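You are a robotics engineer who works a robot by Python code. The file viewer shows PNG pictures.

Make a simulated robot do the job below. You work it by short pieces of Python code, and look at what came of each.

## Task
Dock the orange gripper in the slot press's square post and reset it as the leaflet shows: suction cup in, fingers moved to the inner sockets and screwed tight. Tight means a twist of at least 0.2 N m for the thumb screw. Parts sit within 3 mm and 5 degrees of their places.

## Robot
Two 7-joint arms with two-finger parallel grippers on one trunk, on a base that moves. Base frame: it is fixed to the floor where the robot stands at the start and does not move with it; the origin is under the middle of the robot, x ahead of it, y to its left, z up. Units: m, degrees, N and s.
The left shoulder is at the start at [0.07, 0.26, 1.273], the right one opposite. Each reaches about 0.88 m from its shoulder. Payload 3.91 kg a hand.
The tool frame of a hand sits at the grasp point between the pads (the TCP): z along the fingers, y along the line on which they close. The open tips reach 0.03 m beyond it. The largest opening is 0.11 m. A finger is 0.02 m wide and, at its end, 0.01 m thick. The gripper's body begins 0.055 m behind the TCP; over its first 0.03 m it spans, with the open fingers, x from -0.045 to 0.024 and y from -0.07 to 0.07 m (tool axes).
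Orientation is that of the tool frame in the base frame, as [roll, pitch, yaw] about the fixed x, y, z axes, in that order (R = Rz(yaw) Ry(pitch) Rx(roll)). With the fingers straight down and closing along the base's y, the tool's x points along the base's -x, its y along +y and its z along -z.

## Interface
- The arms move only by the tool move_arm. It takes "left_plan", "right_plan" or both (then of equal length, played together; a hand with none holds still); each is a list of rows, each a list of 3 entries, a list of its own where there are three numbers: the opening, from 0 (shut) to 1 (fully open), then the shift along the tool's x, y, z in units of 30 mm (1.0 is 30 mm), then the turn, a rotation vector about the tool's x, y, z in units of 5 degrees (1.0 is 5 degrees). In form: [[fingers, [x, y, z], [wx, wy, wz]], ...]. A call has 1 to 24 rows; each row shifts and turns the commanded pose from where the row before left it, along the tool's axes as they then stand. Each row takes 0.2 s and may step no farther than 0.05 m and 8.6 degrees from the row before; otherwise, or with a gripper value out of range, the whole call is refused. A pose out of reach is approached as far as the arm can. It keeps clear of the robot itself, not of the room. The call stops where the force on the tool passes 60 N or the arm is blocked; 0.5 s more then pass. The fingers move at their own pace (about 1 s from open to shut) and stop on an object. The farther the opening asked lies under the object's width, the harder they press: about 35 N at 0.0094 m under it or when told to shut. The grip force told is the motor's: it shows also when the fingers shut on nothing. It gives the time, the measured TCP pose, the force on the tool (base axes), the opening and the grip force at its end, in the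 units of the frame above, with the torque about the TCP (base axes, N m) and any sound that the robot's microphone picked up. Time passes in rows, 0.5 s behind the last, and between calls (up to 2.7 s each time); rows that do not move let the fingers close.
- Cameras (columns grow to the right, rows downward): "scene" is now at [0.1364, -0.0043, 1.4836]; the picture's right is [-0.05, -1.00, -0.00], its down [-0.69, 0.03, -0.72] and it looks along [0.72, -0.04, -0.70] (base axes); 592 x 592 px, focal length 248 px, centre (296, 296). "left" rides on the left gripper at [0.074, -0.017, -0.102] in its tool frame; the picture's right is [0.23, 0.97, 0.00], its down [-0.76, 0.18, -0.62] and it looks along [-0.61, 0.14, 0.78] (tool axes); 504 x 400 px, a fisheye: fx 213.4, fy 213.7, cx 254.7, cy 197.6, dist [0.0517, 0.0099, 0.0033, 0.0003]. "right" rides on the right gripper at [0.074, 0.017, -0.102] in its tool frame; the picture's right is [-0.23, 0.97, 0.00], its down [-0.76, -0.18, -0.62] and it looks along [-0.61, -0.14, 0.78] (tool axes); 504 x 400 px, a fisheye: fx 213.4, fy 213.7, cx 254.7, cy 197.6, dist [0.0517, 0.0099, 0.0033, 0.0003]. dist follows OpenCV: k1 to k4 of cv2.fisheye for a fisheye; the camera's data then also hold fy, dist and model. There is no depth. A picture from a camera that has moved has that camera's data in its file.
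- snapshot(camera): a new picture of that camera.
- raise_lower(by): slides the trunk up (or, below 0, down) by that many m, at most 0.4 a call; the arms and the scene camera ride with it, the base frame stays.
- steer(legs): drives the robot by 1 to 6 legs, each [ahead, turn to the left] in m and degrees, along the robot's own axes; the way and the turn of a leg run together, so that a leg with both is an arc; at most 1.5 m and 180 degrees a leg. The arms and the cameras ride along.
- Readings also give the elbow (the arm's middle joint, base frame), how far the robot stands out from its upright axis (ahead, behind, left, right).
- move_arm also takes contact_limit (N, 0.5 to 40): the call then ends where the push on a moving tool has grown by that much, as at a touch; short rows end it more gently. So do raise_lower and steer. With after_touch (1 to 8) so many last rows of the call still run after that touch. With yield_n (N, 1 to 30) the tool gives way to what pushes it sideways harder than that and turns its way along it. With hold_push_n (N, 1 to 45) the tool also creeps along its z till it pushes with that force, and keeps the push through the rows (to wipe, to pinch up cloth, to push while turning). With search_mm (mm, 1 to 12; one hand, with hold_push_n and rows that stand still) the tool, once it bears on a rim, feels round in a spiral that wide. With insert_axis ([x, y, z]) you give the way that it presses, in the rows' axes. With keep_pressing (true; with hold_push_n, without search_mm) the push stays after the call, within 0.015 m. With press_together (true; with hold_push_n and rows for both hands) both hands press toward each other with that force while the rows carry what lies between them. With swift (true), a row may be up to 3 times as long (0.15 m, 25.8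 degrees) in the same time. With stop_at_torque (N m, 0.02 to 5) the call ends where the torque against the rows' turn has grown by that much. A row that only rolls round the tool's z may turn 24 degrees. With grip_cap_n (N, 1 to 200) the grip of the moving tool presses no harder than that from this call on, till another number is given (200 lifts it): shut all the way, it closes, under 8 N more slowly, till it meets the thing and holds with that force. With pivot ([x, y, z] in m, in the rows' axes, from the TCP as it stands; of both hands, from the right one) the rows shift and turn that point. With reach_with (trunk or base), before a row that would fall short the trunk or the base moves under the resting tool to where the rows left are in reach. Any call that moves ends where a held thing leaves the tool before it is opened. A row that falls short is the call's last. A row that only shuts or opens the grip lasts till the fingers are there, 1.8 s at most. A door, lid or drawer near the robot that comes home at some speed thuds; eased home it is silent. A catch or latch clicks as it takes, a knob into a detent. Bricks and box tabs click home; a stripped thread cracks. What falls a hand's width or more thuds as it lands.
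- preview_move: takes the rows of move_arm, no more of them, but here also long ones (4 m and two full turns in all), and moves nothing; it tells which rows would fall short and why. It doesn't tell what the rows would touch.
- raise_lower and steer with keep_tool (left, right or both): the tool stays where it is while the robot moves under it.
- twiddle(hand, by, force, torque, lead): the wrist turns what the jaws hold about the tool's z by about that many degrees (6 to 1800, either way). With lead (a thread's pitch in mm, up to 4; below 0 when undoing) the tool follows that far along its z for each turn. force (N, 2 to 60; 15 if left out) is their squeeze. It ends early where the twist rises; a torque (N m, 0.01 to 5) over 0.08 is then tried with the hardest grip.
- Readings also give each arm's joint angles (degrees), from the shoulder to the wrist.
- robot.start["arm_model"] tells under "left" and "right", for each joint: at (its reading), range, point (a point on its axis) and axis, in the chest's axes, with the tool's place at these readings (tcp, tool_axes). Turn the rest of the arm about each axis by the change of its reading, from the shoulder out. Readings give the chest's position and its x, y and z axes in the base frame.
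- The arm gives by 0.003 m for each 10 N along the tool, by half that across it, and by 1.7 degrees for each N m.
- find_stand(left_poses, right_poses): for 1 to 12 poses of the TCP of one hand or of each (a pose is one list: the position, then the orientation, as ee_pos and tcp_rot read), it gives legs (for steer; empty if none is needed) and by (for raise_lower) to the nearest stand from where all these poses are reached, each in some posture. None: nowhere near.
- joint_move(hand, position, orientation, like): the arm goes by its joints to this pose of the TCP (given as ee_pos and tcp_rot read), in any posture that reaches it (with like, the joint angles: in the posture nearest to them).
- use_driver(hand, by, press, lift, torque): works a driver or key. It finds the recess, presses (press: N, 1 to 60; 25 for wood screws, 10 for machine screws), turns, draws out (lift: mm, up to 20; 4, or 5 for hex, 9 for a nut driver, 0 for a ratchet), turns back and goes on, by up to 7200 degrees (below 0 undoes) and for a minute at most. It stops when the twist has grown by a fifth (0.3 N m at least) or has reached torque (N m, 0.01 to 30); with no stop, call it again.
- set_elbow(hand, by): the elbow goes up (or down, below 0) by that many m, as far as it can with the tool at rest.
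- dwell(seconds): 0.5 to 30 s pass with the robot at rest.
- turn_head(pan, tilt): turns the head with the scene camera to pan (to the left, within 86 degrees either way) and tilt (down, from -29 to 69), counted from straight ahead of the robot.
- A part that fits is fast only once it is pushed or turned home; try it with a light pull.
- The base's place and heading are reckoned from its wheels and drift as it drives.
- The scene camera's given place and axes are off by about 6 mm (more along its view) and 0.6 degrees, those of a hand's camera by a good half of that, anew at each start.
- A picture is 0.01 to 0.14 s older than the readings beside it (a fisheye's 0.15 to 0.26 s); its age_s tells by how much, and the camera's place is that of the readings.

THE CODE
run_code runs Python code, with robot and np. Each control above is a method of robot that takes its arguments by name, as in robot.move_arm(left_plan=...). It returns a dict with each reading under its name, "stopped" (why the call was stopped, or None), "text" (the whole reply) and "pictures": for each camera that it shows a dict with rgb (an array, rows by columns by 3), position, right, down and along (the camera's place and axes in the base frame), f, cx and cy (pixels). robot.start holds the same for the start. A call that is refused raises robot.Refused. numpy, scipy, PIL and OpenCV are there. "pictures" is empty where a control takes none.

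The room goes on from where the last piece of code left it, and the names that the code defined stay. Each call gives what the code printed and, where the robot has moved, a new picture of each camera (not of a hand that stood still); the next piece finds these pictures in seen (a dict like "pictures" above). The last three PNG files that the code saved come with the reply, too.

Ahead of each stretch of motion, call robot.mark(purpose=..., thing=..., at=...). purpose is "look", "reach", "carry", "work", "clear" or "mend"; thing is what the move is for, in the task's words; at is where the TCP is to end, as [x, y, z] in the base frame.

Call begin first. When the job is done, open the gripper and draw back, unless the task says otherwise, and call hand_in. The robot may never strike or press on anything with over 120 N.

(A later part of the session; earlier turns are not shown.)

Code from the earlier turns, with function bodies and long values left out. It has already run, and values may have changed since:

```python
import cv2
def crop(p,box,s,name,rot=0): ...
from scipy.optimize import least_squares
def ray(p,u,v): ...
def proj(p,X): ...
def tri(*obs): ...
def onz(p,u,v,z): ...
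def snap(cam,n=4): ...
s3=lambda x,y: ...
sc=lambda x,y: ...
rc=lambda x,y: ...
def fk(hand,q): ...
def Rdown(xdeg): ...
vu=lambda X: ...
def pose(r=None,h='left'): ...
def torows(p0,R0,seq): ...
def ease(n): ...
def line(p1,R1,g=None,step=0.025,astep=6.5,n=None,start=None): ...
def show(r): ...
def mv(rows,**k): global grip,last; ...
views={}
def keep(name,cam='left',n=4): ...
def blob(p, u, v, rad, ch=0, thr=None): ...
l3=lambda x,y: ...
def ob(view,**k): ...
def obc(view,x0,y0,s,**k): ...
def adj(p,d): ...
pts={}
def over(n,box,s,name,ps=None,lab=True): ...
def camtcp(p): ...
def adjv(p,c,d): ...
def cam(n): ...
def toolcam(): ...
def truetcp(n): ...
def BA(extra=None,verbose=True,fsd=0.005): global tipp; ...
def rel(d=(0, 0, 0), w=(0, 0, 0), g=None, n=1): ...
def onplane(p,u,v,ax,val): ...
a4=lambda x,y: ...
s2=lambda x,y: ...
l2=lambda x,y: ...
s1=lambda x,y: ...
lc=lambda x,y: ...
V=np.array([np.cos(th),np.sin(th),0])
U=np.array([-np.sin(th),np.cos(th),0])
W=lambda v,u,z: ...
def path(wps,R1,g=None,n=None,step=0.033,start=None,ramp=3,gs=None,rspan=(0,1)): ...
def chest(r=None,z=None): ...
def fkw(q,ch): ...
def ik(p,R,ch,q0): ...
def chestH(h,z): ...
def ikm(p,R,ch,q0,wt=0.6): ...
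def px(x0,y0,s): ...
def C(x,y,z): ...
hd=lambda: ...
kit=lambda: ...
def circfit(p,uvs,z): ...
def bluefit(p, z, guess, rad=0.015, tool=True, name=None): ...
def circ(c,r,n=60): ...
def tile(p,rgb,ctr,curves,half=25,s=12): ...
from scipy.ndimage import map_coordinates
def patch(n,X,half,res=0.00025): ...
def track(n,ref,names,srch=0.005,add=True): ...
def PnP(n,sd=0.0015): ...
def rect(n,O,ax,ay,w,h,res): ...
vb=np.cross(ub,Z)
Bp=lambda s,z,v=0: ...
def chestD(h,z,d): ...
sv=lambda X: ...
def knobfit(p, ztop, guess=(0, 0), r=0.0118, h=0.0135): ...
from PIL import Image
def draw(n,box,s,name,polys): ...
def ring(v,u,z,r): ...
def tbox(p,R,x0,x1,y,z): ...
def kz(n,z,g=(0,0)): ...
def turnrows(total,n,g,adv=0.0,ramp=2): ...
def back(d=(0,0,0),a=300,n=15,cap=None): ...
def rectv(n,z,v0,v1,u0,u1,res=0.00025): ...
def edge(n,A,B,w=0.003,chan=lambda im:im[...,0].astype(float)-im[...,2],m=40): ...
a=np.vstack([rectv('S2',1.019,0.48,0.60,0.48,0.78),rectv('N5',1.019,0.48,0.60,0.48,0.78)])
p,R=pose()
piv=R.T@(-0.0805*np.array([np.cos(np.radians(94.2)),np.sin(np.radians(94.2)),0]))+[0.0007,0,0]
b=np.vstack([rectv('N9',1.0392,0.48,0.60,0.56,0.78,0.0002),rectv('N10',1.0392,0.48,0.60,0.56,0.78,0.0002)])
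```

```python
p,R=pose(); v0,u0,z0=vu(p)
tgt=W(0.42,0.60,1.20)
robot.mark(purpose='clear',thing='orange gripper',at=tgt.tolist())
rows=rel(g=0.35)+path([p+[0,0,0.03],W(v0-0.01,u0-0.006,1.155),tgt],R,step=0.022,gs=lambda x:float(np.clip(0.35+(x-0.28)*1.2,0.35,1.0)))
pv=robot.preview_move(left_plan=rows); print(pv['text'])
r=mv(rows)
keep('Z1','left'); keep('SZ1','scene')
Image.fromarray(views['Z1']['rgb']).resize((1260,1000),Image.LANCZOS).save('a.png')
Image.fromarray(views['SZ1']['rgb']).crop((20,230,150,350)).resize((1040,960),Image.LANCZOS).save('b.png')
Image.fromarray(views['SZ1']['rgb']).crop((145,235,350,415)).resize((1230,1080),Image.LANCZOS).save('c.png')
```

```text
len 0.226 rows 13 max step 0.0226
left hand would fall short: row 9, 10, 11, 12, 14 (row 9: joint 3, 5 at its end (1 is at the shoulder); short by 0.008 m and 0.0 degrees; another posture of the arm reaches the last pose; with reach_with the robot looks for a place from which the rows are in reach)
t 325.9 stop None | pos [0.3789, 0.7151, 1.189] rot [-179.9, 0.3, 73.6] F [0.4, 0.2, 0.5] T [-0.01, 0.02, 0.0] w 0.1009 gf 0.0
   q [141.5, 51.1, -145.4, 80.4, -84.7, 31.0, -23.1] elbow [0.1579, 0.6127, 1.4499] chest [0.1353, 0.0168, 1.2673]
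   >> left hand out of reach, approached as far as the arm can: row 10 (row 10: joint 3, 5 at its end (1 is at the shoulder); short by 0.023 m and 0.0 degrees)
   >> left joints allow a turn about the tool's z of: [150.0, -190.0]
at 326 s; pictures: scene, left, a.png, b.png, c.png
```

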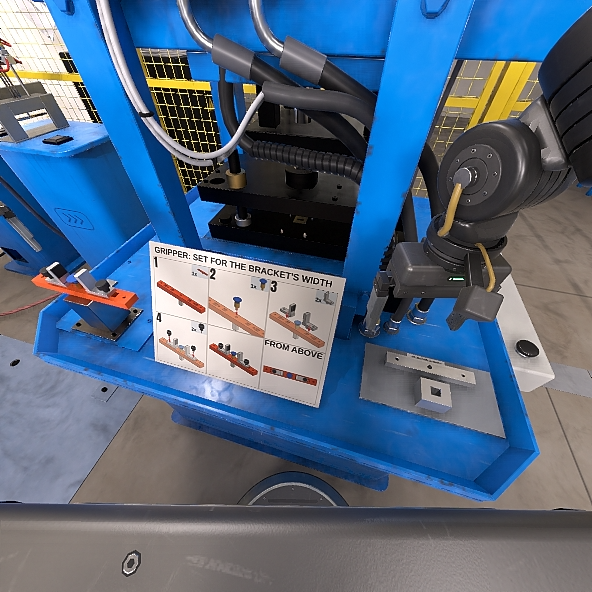

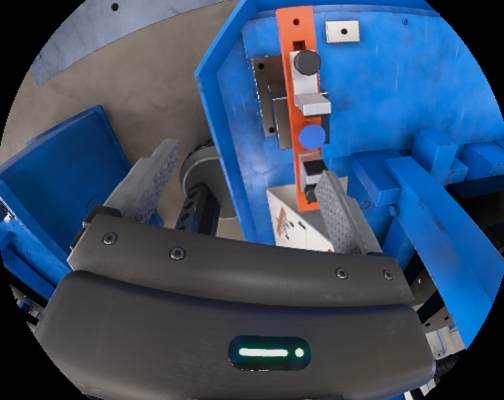

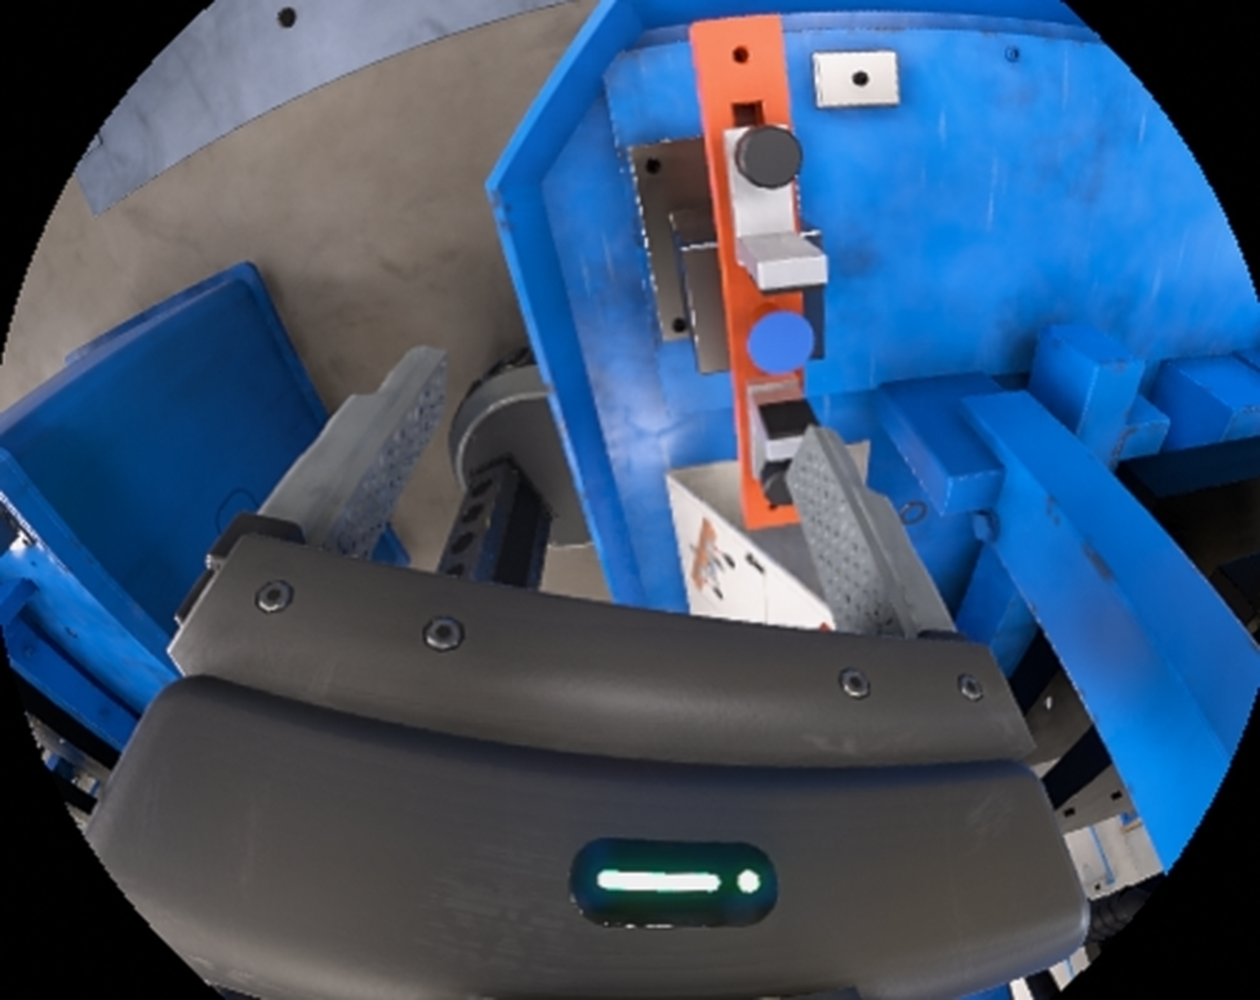

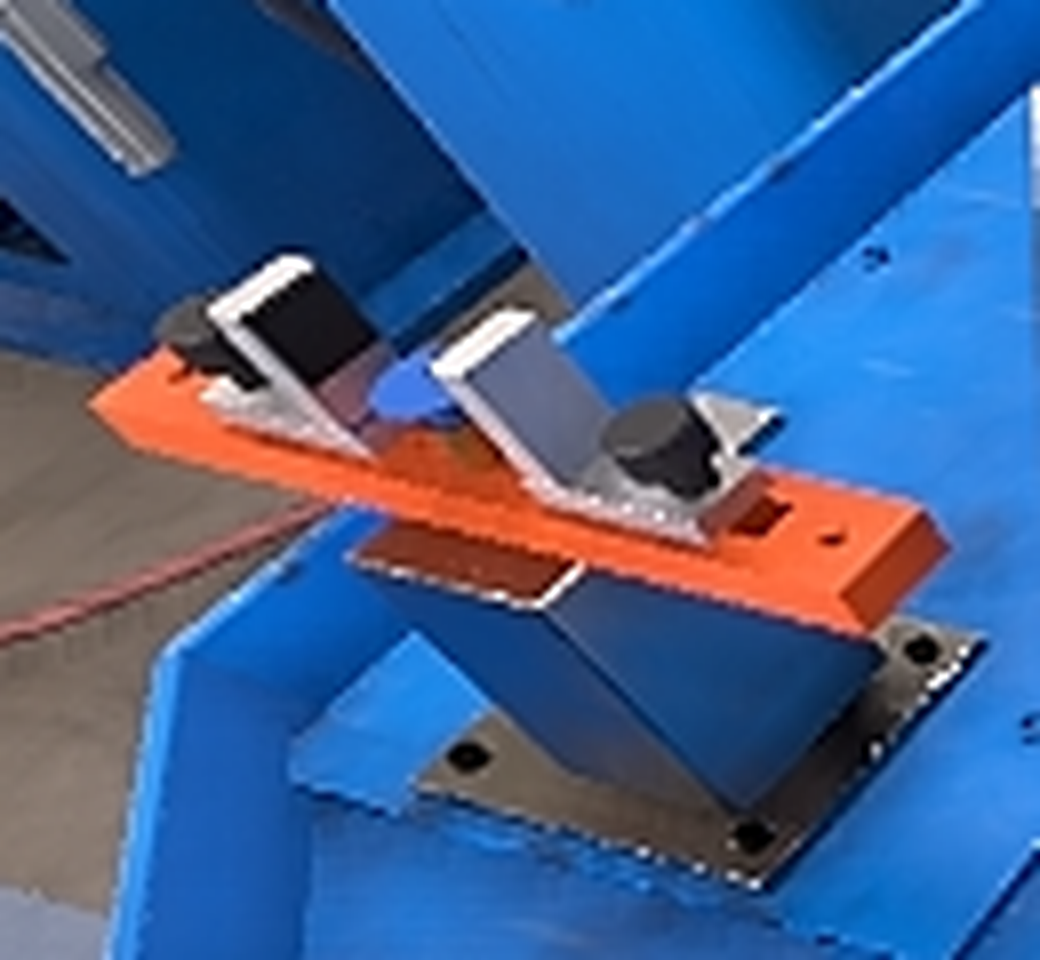

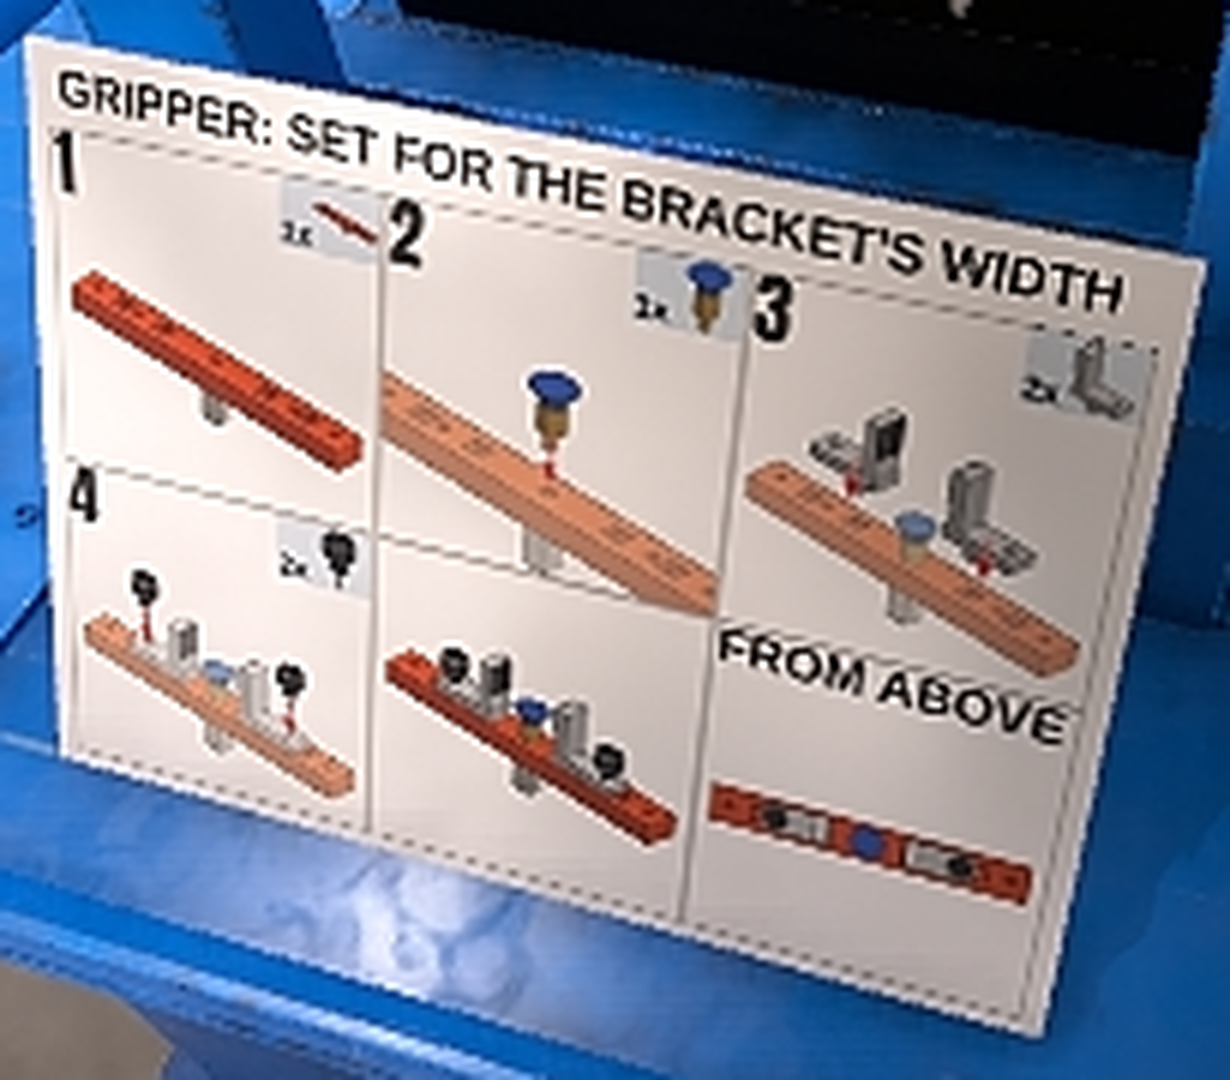

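```python
b=np.vstack([rectv('Z1',z,0.485,0.60,0.47,0.78) for z in (1.019,1.0392)]); Image.fromarray(b).save('a.png')
print('bar edge yaw',edge('Z1',Bp(-0.12,0,-0.018),Bp(0.12,0,-0.018),w=0.012))
g=lambda im:im.astype(float).mean(2)
print('post yaw from landmarks',np.degrees(np.arctan2(*(pts['pNL']+pts['pFL']-pts['pNR']-pts['pFR'])[1::-1])))
polys=[]
for s in (-0.08,0.08):
    v,u,_=vu(Bp(s,0)); polys+= [(ring(v,u,1.0737,0.0118),(0,255,0)),(ring(v,u,1.0492,0.008),(0,255,255))]
for z in (0,-0.02): polys.append(([Bp(a,z,c) for a,c in ((-.138,-.018),(.138,-.018),(.138,.018),(-.138,.018),(-.138,-.018))],(255,255,0)))
polys.append(([pts[k] for k in ('pNL','pNR','pFR','pFL','pNL')],(0,255,0)))
draw('SZ1',(25,250,145,335),10,'b.png',polys);
```

```text
bar edge yaw (np.float64(96.74), np.float64(0.00031))
post yaw from landmarks 97.51702519087637
at 326 s; pictures: a.png, b.png
```

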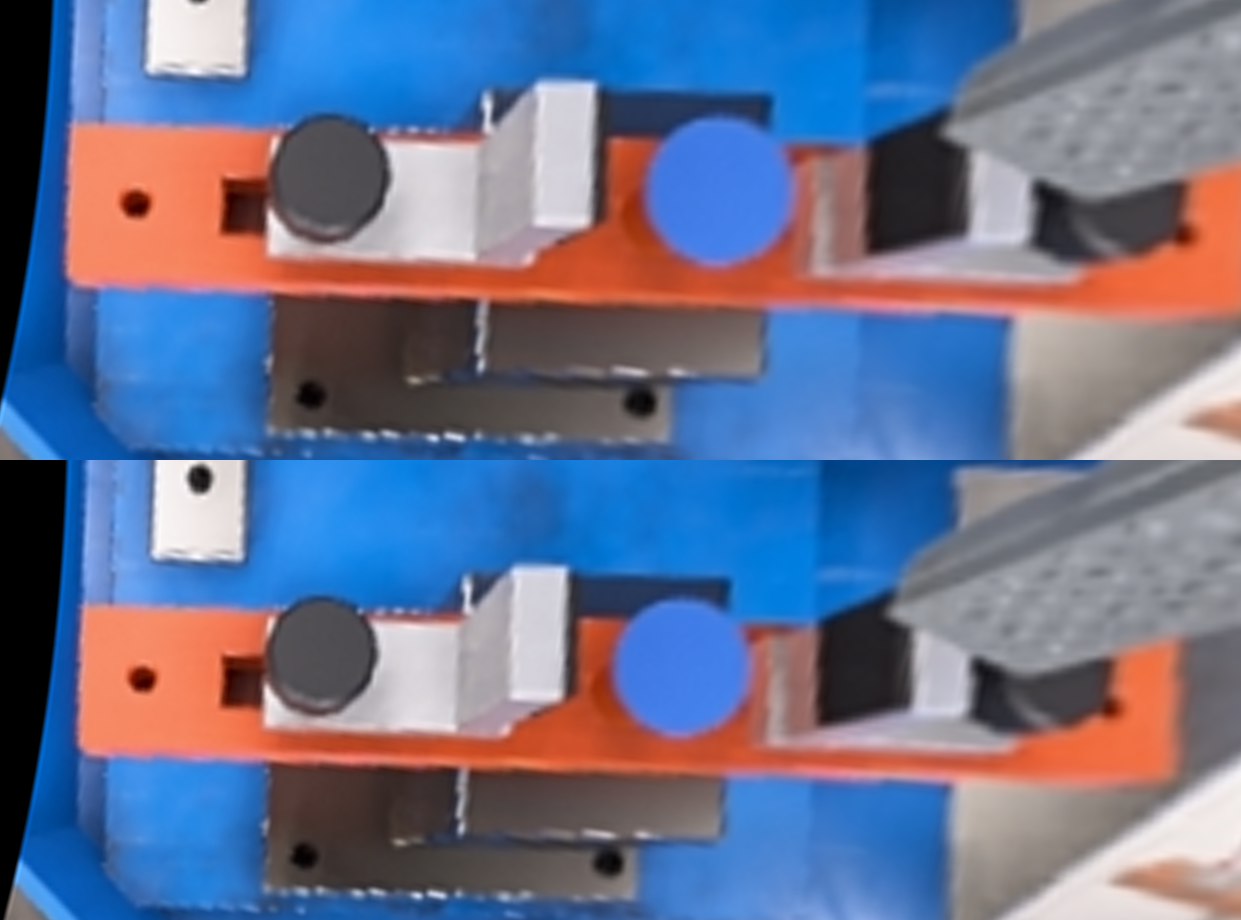

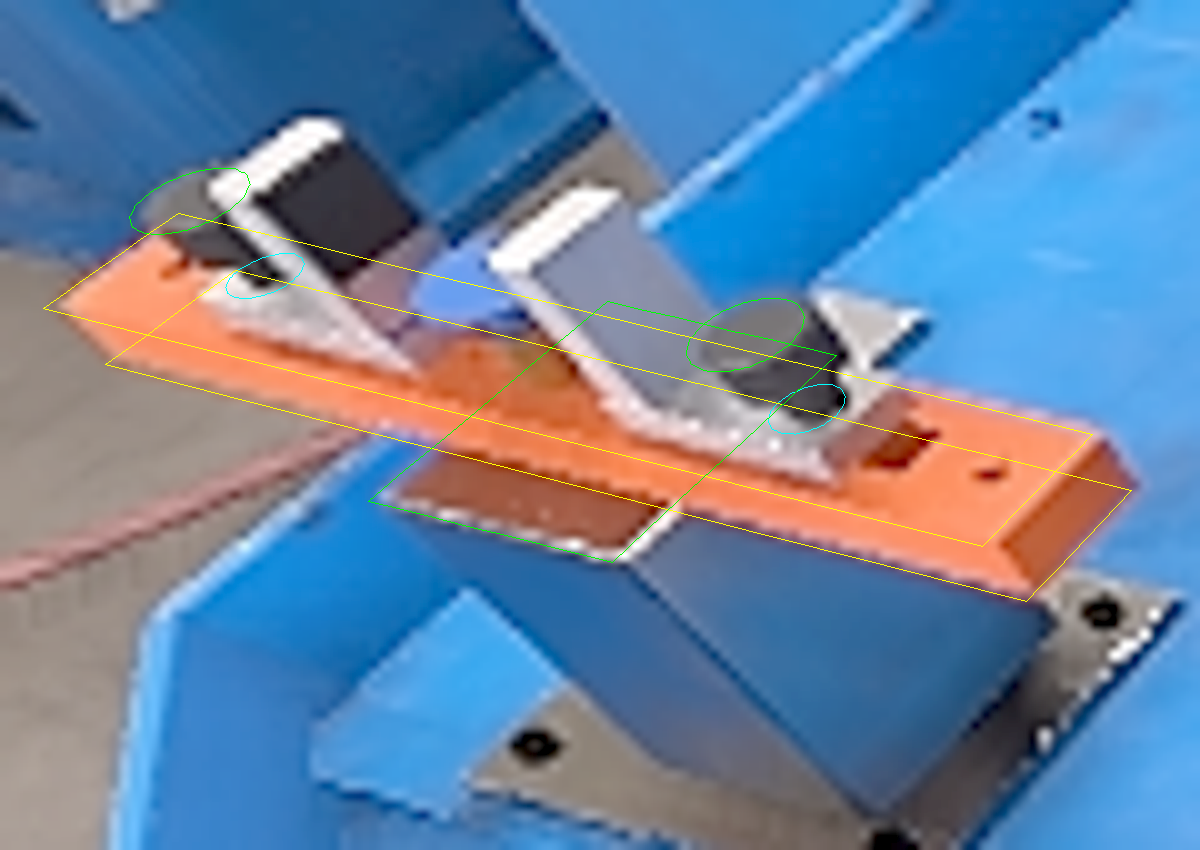

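Request:
hand_in()

```text
Handed in.
```

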